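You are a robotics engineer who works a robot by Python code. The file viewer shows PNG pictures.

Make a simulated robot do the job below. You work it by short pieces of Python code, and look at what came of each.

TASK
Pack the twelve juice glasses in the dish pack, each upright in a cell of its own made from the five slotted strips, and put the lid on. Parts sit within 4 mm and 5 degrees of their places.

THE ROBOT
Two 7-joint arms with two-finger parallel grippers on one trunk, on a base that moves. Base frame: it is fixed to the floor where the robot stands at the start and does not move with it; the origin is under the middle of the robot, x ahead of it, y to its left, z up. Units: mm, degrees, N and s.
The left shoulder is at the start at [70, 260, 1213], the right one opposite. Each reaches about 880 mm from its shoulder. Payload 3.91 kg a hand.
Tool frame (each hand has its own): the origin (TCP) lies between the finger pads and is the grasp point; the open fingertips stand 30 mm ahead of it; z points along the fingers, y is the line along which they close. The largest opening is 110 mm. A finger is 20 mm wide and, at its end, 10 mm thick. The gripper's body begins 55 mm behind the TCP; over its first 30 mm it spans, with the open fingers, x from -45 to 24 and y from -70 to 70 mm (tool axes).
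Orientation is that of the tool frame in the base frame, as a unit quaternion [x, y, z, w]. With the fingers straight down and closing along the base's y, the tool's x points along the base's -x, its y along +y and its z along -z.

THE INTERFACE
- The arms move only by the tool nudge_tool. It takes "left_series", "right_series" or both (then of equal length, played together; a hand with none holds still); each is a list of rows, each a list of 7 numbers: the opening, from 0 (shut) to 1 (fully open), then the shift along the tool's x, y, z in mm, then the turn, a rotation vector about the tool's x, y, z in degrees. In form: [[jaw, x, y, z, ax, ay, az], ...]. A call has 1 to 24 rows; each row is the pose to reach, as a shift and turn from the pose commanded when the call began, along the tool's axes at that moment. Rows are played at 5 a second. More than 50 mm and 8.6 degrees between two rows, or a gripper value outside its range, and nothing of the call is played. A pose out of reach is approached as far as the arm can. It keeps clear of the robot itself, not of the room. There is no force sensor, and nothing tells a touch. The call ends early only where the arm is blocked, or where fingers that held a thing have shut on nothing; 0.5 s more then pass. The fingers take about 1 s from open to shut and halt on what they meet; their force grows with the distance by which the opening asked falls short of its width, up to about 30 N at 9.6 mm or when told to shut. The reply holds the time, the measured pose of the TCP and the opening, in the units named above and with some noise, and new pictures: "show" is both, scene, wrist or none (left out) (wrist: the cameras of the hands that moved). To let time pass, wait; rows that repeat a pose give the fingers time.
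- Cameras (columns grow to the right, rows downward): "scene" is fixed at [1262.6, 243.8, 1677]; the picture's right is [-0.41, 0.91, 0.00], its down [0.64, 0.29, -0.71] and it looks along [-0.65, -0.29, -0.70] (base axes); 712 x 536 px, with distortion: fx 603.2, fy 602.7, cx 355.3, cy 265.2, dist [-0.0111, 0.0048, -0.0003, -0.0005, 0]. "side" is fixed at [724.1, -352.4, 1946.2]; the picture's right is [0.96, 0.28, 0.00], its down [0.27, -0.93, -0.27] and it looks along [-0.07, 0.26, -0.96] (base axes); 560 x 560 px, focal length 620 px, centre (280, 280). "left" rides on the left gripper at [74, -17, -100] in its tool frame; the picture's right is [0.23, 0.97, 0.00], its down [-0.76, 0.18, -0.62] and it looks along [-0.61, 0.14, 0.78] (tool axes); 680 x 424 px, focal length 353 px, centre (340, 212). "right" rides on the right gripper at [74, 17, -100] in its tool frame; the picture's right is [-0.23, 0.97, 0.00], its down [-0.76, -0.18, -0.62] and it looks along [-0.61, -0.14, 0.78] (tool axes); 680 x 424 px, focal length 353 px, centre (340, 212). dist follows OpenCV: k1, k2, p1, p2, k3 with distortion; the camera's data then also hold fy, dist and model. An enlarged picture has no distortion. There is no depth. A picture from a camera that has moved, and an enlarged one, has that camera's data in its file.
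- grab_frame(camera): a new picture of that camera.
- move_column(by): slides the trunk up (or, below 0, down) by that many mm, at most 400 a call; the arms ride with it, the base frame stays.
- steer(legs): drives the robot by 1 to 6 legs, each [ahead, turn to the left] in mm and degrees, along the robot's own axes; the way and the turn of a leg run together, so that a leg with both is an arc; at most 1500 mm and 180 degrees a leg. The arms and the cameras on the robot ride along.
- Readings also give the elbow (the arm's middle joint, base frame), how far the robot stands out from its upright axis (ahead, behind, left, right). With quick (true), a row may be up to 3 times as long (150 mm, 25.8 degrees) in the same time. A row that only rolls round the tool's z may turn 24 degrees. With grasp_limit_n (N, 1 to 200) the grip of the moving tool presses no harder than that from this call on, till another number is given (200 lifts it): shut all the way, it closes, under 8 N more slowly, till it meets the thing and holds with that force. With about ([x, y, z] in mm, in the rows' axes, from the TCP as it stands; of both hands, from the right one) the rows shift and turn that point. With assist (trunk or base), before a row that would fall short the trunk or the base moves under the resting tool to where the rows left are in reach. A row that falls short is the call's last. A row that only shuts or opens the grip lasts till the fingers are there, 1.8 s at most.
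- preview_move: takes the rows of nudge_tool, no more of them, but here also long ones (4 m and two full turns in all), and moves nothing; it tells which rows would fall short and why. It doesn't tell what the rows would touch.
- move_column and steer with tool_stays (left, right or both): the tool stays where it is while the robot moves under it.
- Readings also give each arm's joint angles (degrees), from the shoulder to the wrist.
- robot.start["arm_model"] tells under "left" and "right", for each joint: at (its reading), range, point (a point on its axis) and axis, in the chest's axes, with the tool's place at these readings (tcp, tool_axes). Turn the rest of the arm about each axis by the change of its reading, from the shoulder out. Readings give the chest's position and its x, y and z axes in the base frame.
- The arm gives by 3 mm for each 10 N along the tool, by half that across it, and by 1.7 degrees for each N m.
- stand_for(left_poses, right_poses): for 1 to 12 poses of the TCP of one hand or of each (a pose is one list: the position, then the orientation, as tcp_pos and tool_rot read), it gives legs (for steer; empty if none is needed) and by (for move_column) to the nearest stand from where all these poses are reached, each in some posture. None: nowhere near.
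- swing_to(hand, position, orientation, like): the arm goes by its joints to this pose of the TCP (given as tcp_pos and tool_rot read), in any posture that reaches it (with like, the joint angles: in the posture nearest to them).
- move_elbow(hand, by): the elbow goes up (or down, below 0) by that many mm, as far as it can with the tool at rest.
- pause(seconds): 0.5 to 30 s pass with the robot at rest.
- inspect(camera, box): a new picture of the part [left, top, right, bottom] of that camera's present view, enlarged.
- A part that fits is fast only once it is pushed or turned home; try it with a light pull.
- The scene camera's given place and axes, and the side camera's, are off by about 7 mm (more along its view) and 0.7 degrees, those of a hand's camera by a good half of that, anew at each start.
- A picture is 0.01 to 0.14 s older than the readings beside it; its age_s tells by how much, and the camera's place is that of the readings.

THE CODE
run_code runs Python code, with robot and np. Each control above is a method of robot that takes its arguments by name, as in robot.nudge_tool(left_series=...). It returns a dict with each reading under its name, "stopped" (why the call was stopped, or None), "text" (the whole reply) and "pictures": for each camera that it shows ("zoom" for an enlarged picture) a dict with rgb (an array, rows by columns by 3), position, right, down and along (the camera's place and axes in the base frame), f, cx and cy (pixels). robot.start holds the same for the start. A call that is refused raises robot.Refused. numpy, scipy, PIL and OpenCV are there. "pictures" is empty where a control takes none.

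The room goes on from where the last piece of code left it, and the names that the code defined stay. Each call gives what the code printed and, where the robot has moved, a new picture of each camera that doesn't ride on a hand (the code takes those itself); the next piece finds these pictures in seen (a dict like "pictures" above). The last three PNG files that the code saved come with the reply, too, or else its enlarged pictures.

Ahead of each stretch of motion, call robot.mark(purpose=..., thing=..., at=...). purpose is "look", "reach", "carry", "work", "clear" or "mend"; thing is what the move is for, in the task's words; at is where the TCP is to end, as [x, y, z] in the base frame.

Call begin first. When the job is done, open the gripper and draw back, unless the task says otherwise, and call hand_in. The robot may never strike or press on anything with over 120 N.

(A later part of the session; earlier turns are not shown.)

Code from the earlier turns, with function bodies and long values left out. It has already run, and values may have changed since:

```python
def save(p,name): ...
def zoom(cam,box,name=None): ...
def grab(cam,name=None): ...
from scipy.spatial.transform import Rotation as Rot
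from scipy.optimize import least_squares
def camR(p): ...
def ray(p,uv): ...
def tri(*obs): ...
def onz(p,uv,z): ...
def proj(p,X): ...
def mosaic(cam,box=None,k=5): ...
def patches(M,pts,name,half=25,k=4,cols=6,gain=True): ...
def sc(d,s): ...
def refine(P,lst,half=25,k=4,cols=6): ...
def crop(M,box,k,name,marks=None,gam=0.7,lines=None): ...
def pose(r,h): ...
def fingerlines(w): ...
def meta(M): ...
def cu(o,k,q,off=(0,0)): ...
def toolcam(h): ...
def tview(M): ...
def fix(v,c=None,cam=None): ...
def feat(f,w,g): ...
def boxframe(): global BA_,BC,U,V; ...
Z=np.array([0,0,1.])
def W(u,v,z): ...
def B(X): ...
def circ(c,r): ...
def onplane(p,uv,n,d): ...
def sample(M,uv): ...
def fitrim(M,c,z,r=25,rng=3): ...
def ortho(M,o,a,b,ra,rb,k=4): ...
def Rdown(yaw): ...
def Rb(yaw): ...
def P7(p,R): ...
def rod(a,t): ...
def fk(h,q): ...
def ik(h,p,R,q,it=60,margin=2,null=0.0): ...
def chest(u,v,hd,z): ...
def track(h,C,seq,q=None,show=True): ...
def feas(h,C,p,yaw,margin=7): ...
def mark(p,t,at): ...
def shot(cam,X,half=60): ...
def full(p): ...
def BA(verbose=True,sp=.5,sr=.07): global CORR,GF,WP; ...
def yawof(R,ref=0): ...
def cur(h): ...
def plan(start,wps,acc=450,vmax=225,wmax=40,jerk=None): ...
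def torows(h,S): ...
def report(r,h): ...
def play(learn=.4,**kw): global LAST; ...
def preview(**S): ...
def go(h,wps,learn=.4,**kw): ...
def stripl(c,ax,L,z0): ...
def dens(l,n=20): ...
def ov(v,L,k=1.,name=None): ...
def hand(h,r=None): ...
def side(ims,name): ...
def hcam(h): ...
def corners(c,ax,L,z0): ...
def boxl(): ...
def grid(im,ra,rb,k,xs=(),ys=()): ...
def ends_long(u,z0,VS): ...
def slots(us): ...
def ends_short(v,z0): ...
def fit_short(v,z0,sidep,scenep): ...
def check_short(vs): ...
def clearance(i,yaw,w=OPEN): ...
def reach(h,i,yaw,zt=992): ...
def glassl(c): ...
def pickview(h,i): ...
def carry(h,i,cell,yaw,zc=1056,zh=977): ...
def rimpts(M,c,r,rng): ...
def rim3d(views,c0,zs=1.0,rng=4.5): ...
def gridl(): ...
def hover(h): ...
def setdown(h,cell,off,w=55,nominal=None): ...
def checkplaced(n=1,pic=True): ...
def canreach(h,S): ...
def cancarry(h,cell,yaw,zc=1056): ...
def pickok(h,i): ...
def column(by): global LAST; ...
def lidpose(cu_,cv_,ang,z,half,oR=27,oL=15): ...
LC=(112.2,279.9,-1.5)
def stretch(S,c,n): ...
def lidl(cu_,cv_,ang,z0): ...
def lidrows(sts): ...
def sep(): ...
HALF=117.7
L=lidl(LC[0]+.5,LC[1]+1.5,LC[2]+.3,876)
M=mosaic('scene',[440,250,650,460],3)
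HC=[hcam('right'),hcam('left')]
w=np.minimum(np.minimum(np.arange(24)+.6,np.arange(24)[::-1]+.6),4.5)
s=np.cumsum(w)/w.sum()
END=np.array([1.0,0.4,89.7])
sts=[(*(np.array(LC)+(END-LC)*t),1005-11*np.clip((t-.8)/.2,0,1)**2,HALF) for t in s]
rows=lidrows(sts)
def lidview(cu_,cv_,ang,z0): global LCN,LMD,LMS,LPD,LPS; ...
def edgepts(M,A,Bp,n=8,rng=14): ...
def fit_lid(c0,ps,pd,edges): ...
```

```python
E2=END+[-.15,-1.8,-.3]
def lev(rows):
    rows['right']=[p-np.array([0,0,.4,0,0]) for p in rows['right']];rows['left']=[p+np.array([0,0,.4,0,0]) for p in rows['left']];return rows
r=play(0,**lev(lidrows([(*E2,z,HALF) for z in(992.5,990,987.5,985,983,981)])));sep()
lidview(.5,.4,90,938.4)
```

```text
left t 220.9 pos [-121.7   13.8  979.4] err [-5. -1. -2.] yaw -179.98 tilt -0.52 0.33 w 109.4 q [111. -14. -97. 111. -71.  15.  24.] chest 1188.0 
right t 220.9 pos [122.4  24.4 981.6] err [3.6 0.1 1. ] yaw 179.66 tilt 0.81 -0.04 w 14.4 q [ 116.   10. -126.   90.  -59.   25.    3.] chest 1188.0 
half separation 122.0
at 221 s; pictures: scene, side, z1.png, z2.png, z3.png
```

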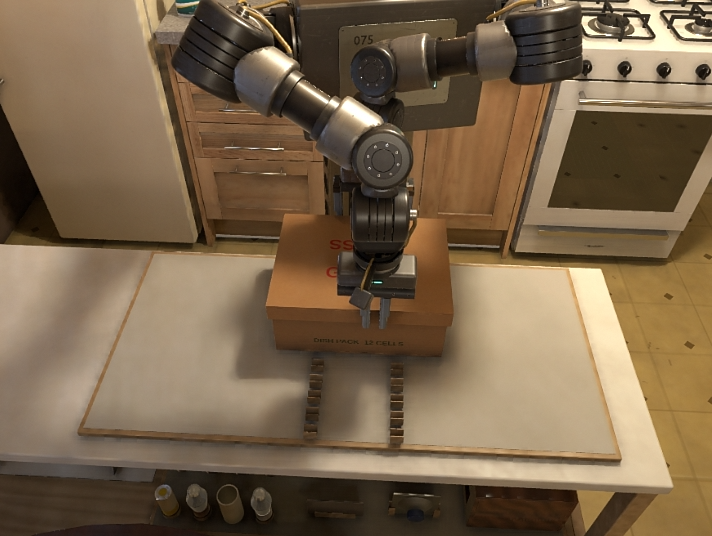

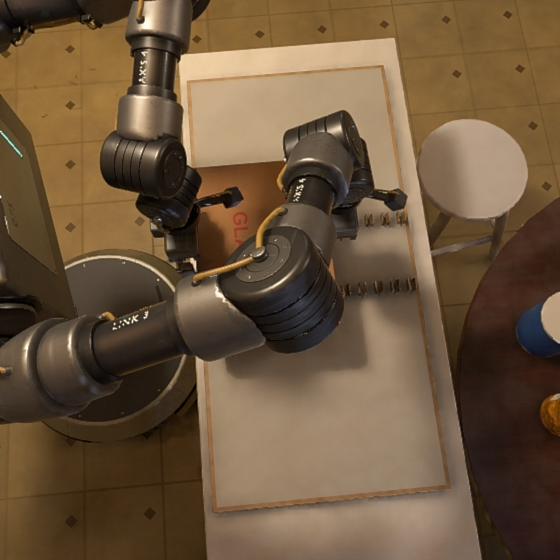

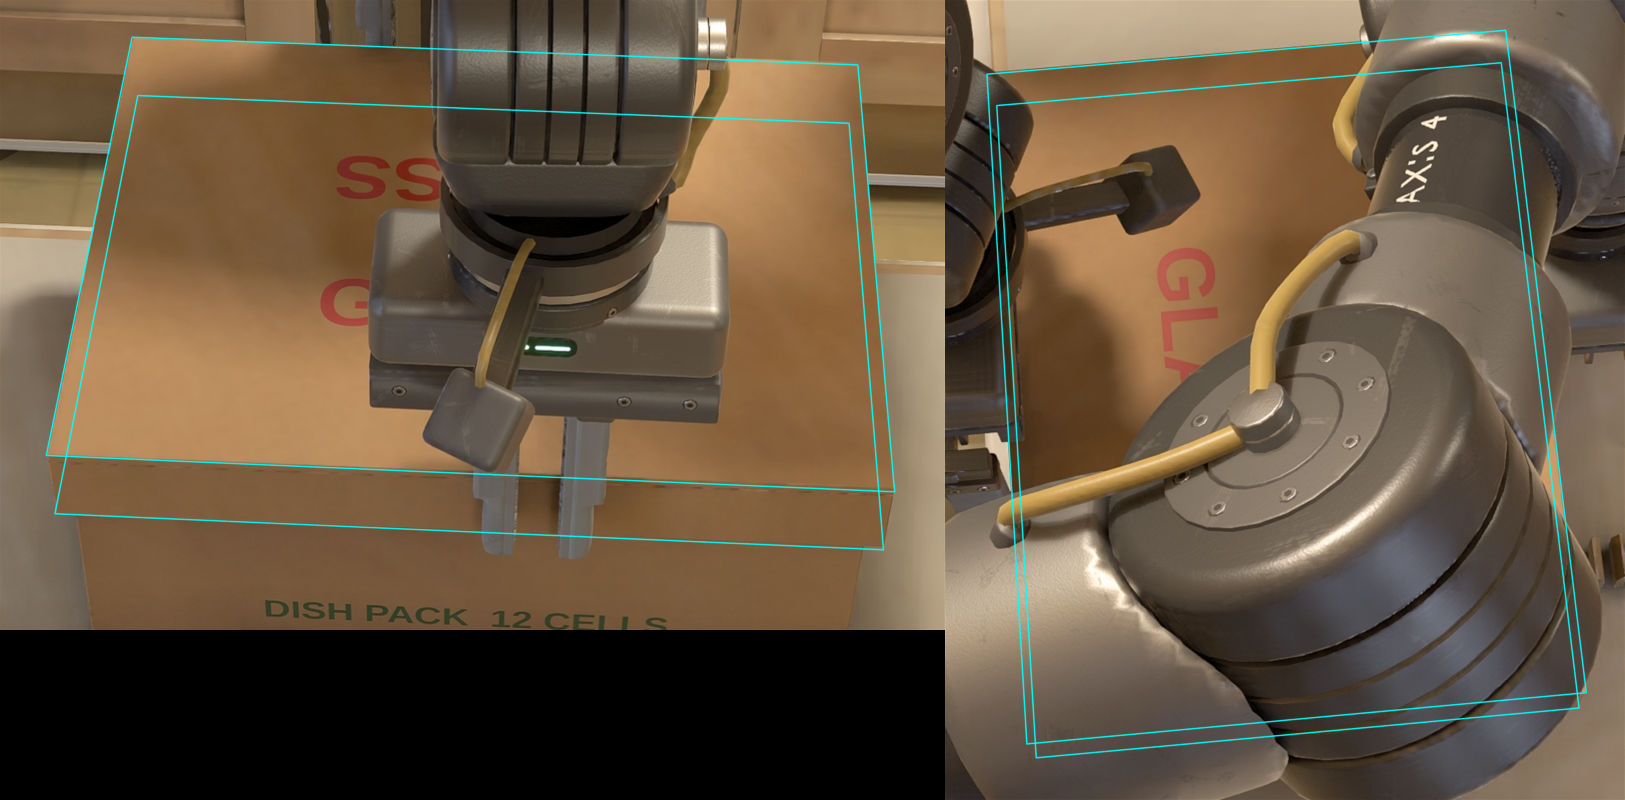

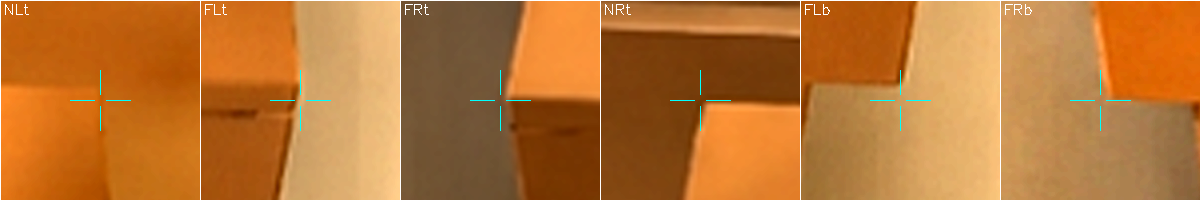

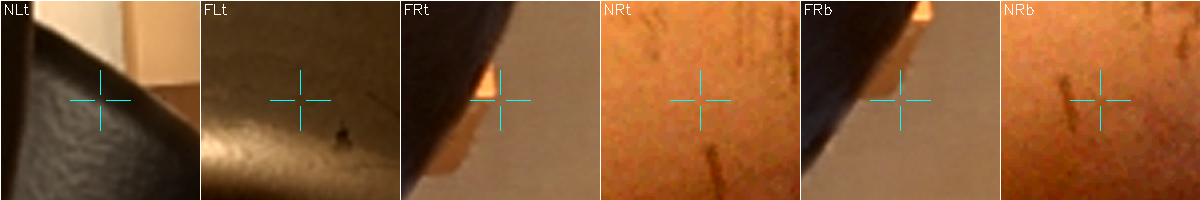

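```python
mark('work','lid',W(*lidpose(*E2,954.5,HALF)[1][:3]))
r=play(0,**lev(lidrows([(*E2,z,HALF) for z in(978,973,968,963.5,960,957.5,955.8,954.5)])));sep()
lidview(.5,.4,90,915)
```

```text
left t 222.8 pos [-120.3   15.1  954.5] err [-3.6  0.2 -0.4] yaw -179.98 tilt -0.41 0.31 w 109.4 q [ 108.  -15. -100.  111.  -70.   12.   24.] chest 1189.3 
right t 222.8 pos [122.5  24.  956.3] err [ 3.7 -0.4  2.2] yaw 179.66 tilt 0.81 -0.04 w 14.4 q [ 113.    9. -126.   90.  -58.   22.    3.] chest 1189.3 
half separation 121.4
at 223 s; pictures: scene, side, z1.png, z2.png, z3.png
```

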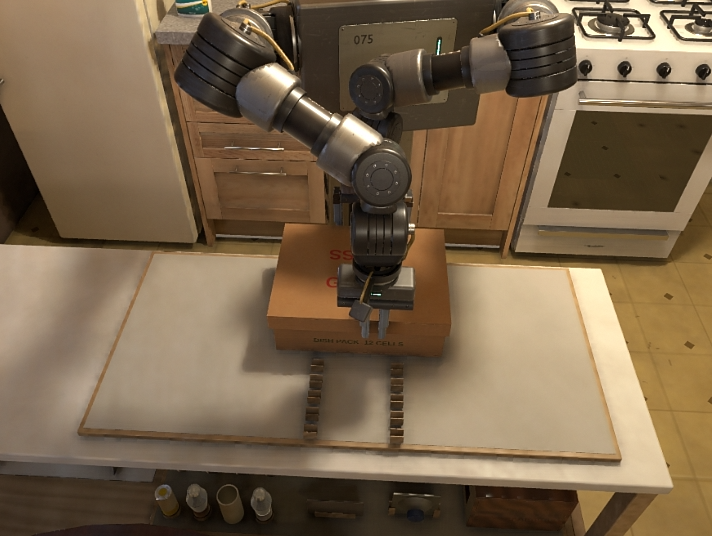

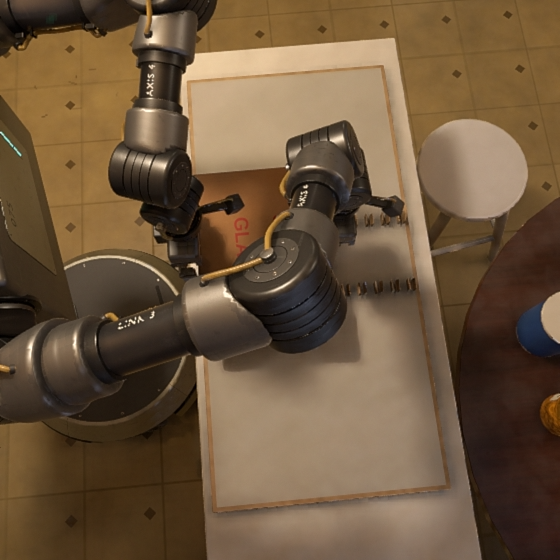

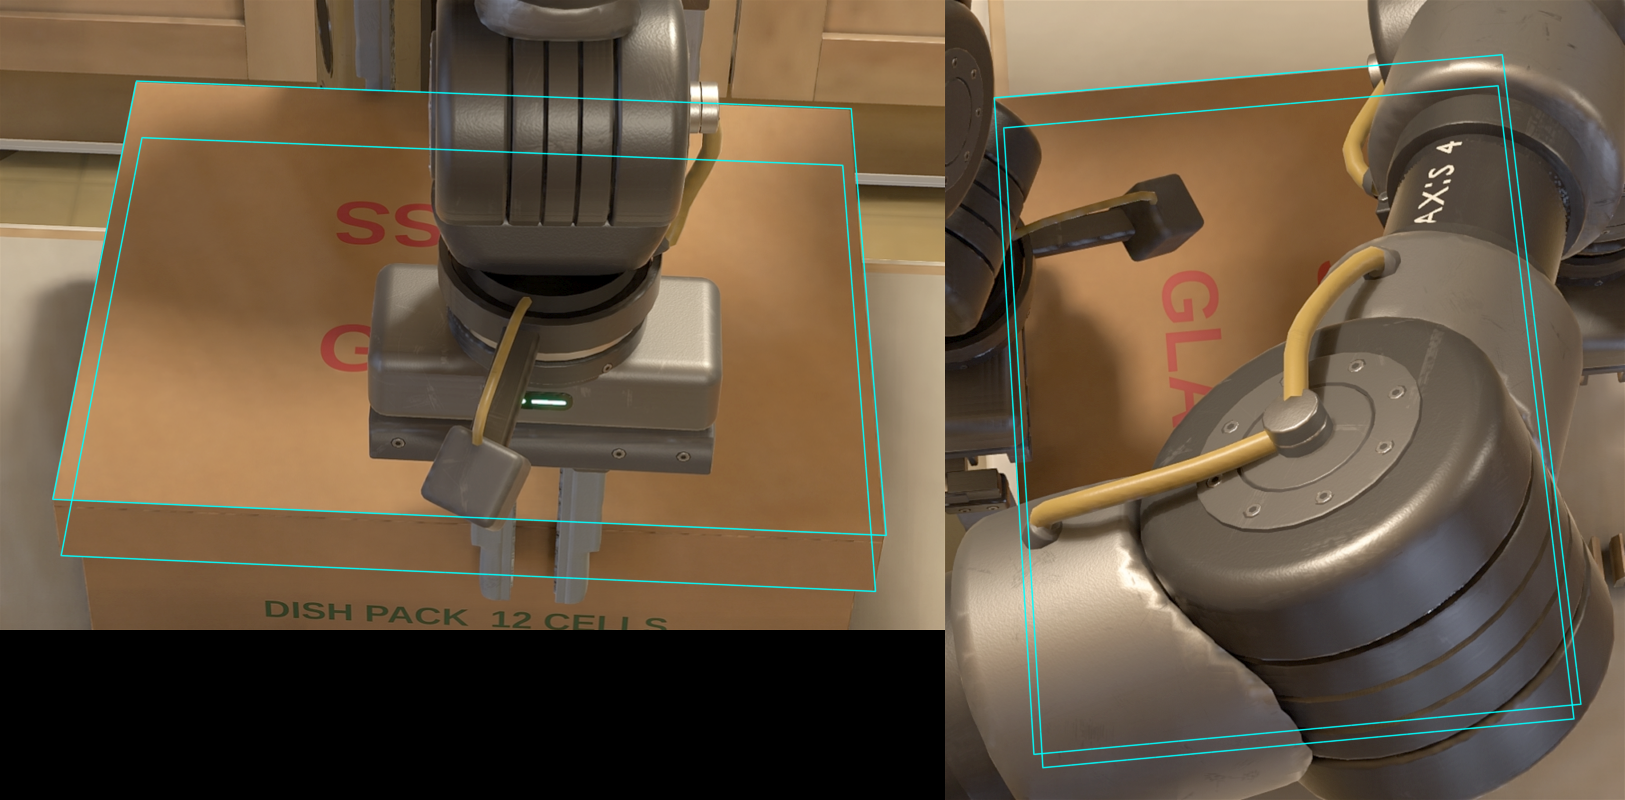

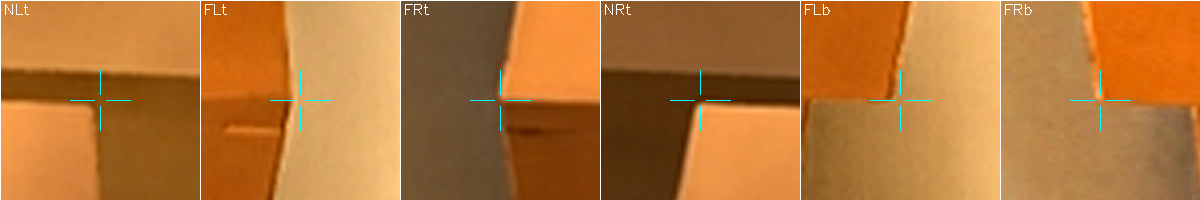

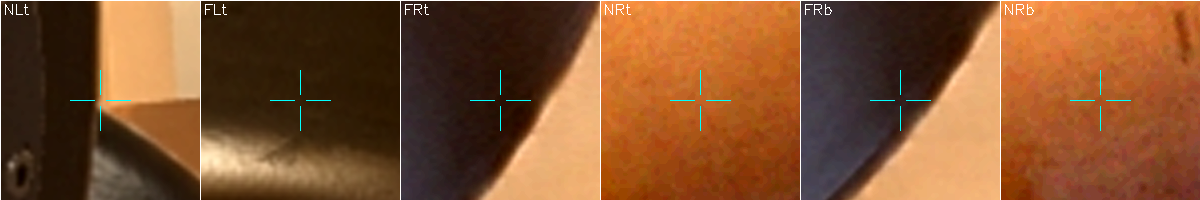

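```python
r=play(0,**lev(lidrows([(*E2,z,HALF) for z in(952.7,951)])));sep()
lidview(.5,.4,90,915)
```

```text
left t 223.5 pos [-121.4   13.4  952.9] err [-4.7 -1.5  1.5] yaw -180.09 tilt -0.27 0.40 w 109.1 q [ 108.  -16. -101.  111.  -70.   11.   24.] chest 1189.2 
right t 223.5 pos [122.1  24.1 953.4] err [ 3.2 -0.2  2.8] yaw 179.55 tilt 0.70 -0.02 w 14.3 q [ 113.    9. -127.   90.  -58.   22.    3.] chest 1189.2 
half separation 121.7
at 224 s; pictures: scene, side, z1.png, z2.png, z3.png
```

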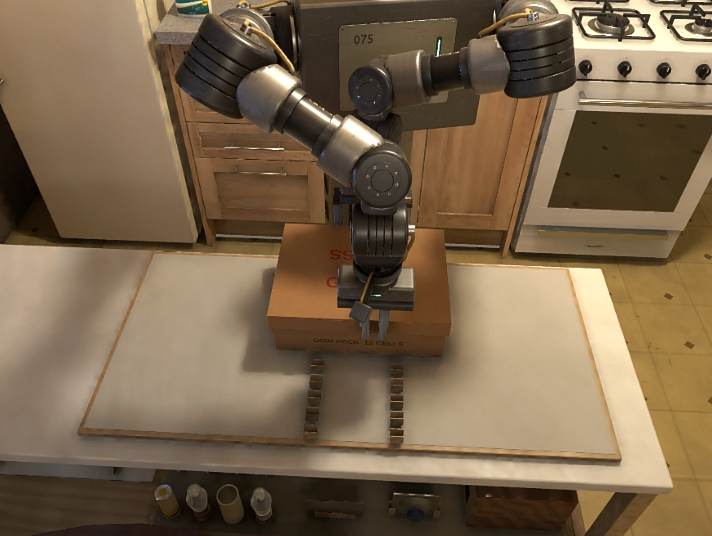

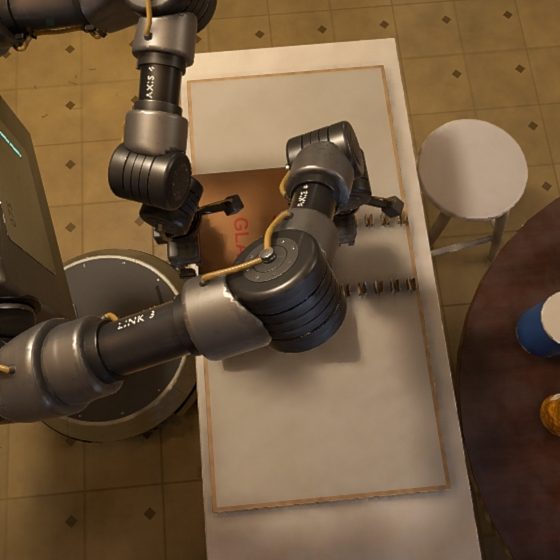

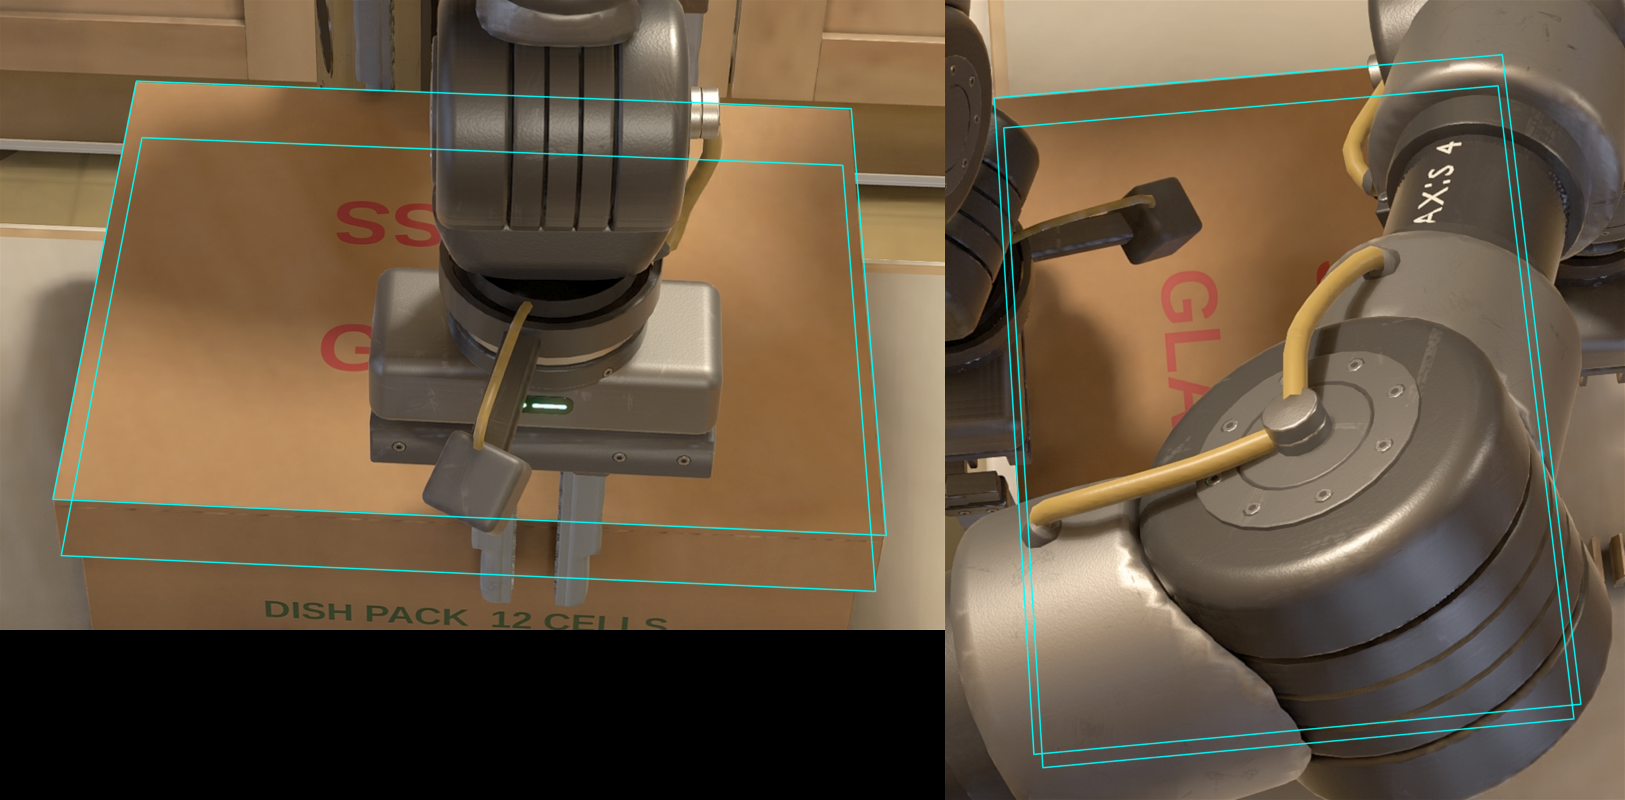

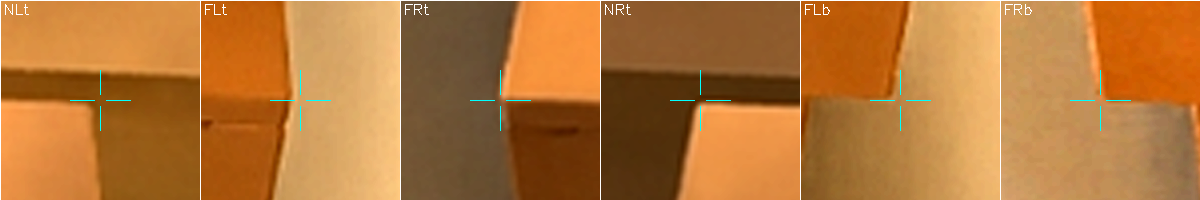

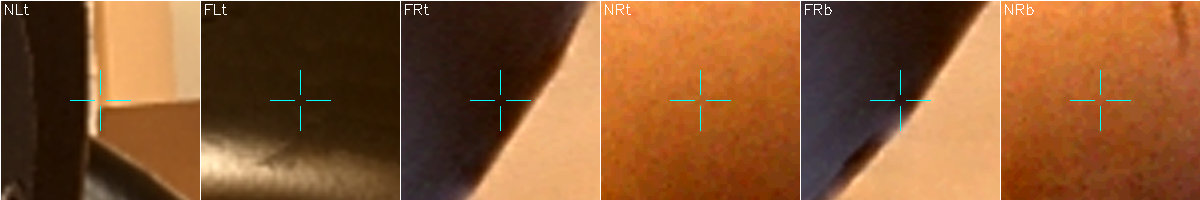

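```python
cR,cL=cur('right'),cur('left')
SR=plan(cR,[(cR[0]+17,cR[1],cR[2]+2,cR[3],14,6,40),(cR[0]+20,cR[1],1005,cR[3],40,22),(110,-300,1080,180,110)])
SL=plan(cL,[(cL[0]-17,cL[1],cL[2]+2,cL[3],110,6,40),(cL[0]-20,cL[1],1005,cL[3],110,22),(-50,320,1080,-180,110)])
n=max(len(SR),len(SL));SR,SL=stretch(SR,cR,n),stretch(SL,cL,n)
assert preview(right=SR,left=SL)['text'].startswith('every row')
mark('clear','lid',W(-50,320,1080))
r=play(0,right=SR,left=SL)
lidview(.5,.4,90,915)
```

```text
every row is in reach
left t 226.8 pos [ -50.8  321.1 1080.3] err [-0.8  1.1  0.3] yaw -179.98 tilt 0.00 0.00 w 109.1 q [ 129.   28. -115.  116.  -70.   28.  -17.] chest 1188.3 
right t 226.8 pos [ 109.7 -300.5 1080.5] err [-0.3 -0.5  0.5] yaw 179.89 tilt 0.29 0.29 w 108.5 q [ 139.   50. -138.  104.  -76.   27.  -32.] chest 1188.3
at 227 s; pictures: scene, side, z1.png, z2.png, z3.png
```

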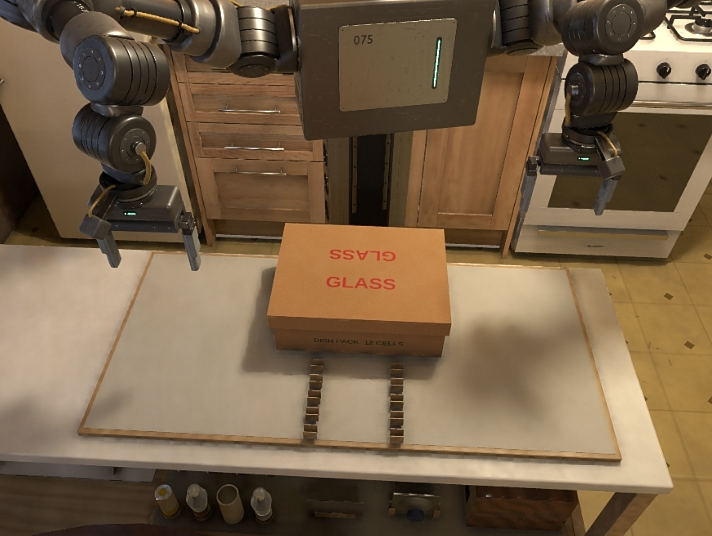

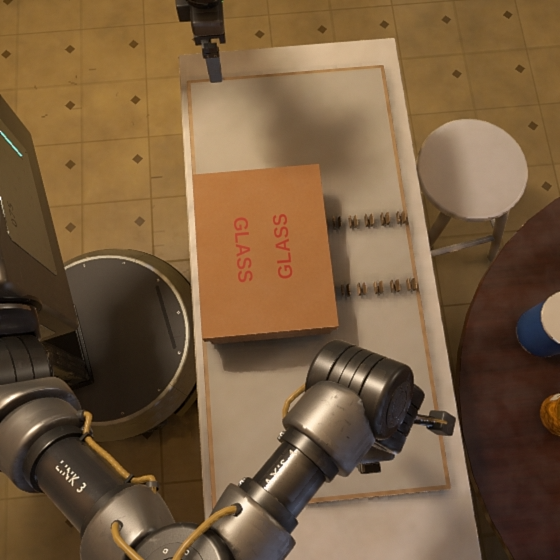

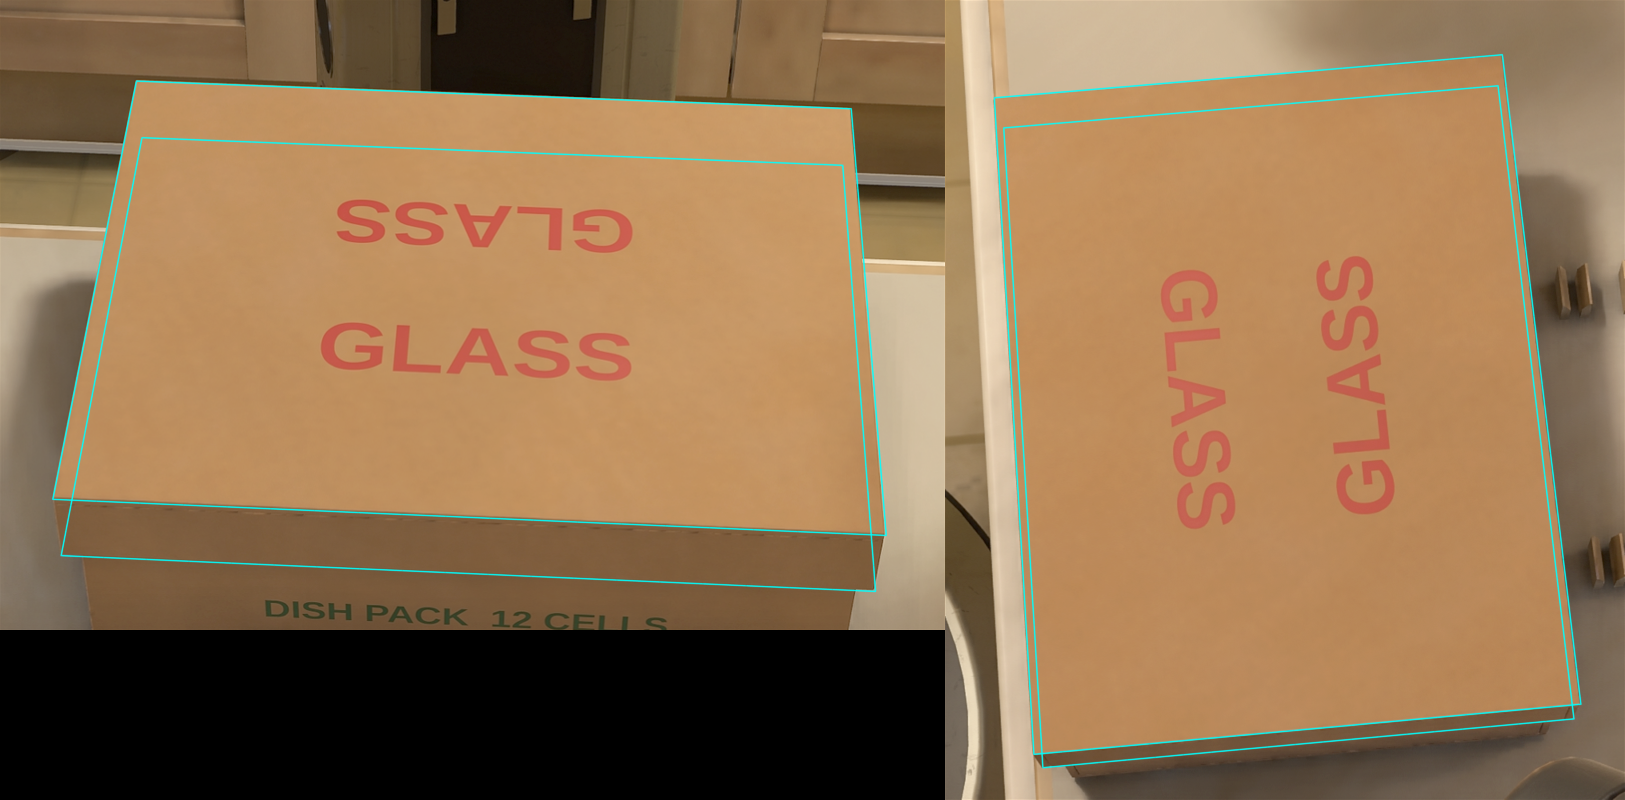

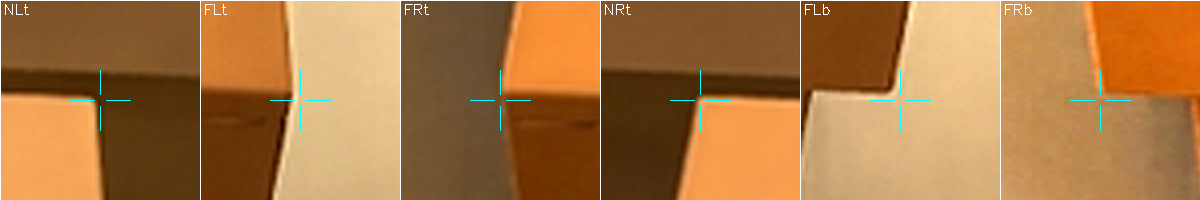

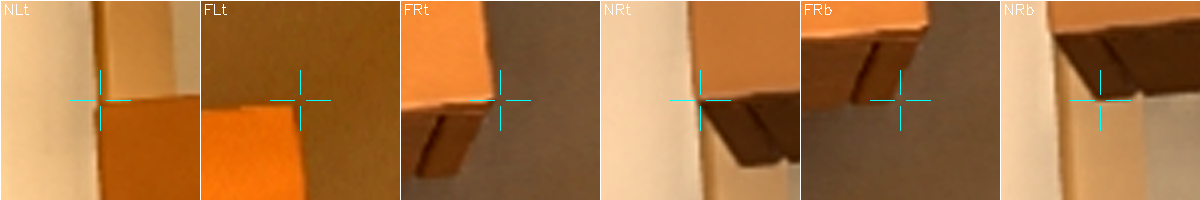

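```python
x=fit_lid(W(.5,.4,915),[(96,98),(293,93),(503,93),(698,96),(893,93),(1104,94)],[(96,101),(293,104),(493,100),(694,102),(890,102),(1097,102)],[(LMD,'NLt','FLt',.1,.9),(LMD,'FLt','FRt',.1,.9)])
print('lid top z %.1f, box rim 942.6'%(915+31.3+x[2]))
```

```text
du dv dz, rot u v z [-0.58, -0.18, -0.07, -0.05, -0.02, 0.01] sd [0.07, 0.07, 0.13, 0.05, 0.06, 0.02] res [ 0.3 -0.2  1.1  0.5 -0.9  0.2  0.2 -0.   1.1  0.5 -1.3 -0.  -0.7  0.7  0.  -0.3  0.1  0.5 -0.2  0.2  1.   0.1 -0.8  0.3  0.   0.1  0.1  0.7  0.4 -0.3 -0.5
 -0.2]
lid top z 946.2, box rim 942.6
at 227 s; pictures: none, as the robot has not moved
```

Request:
hand_in()

```text
Handed in.
```

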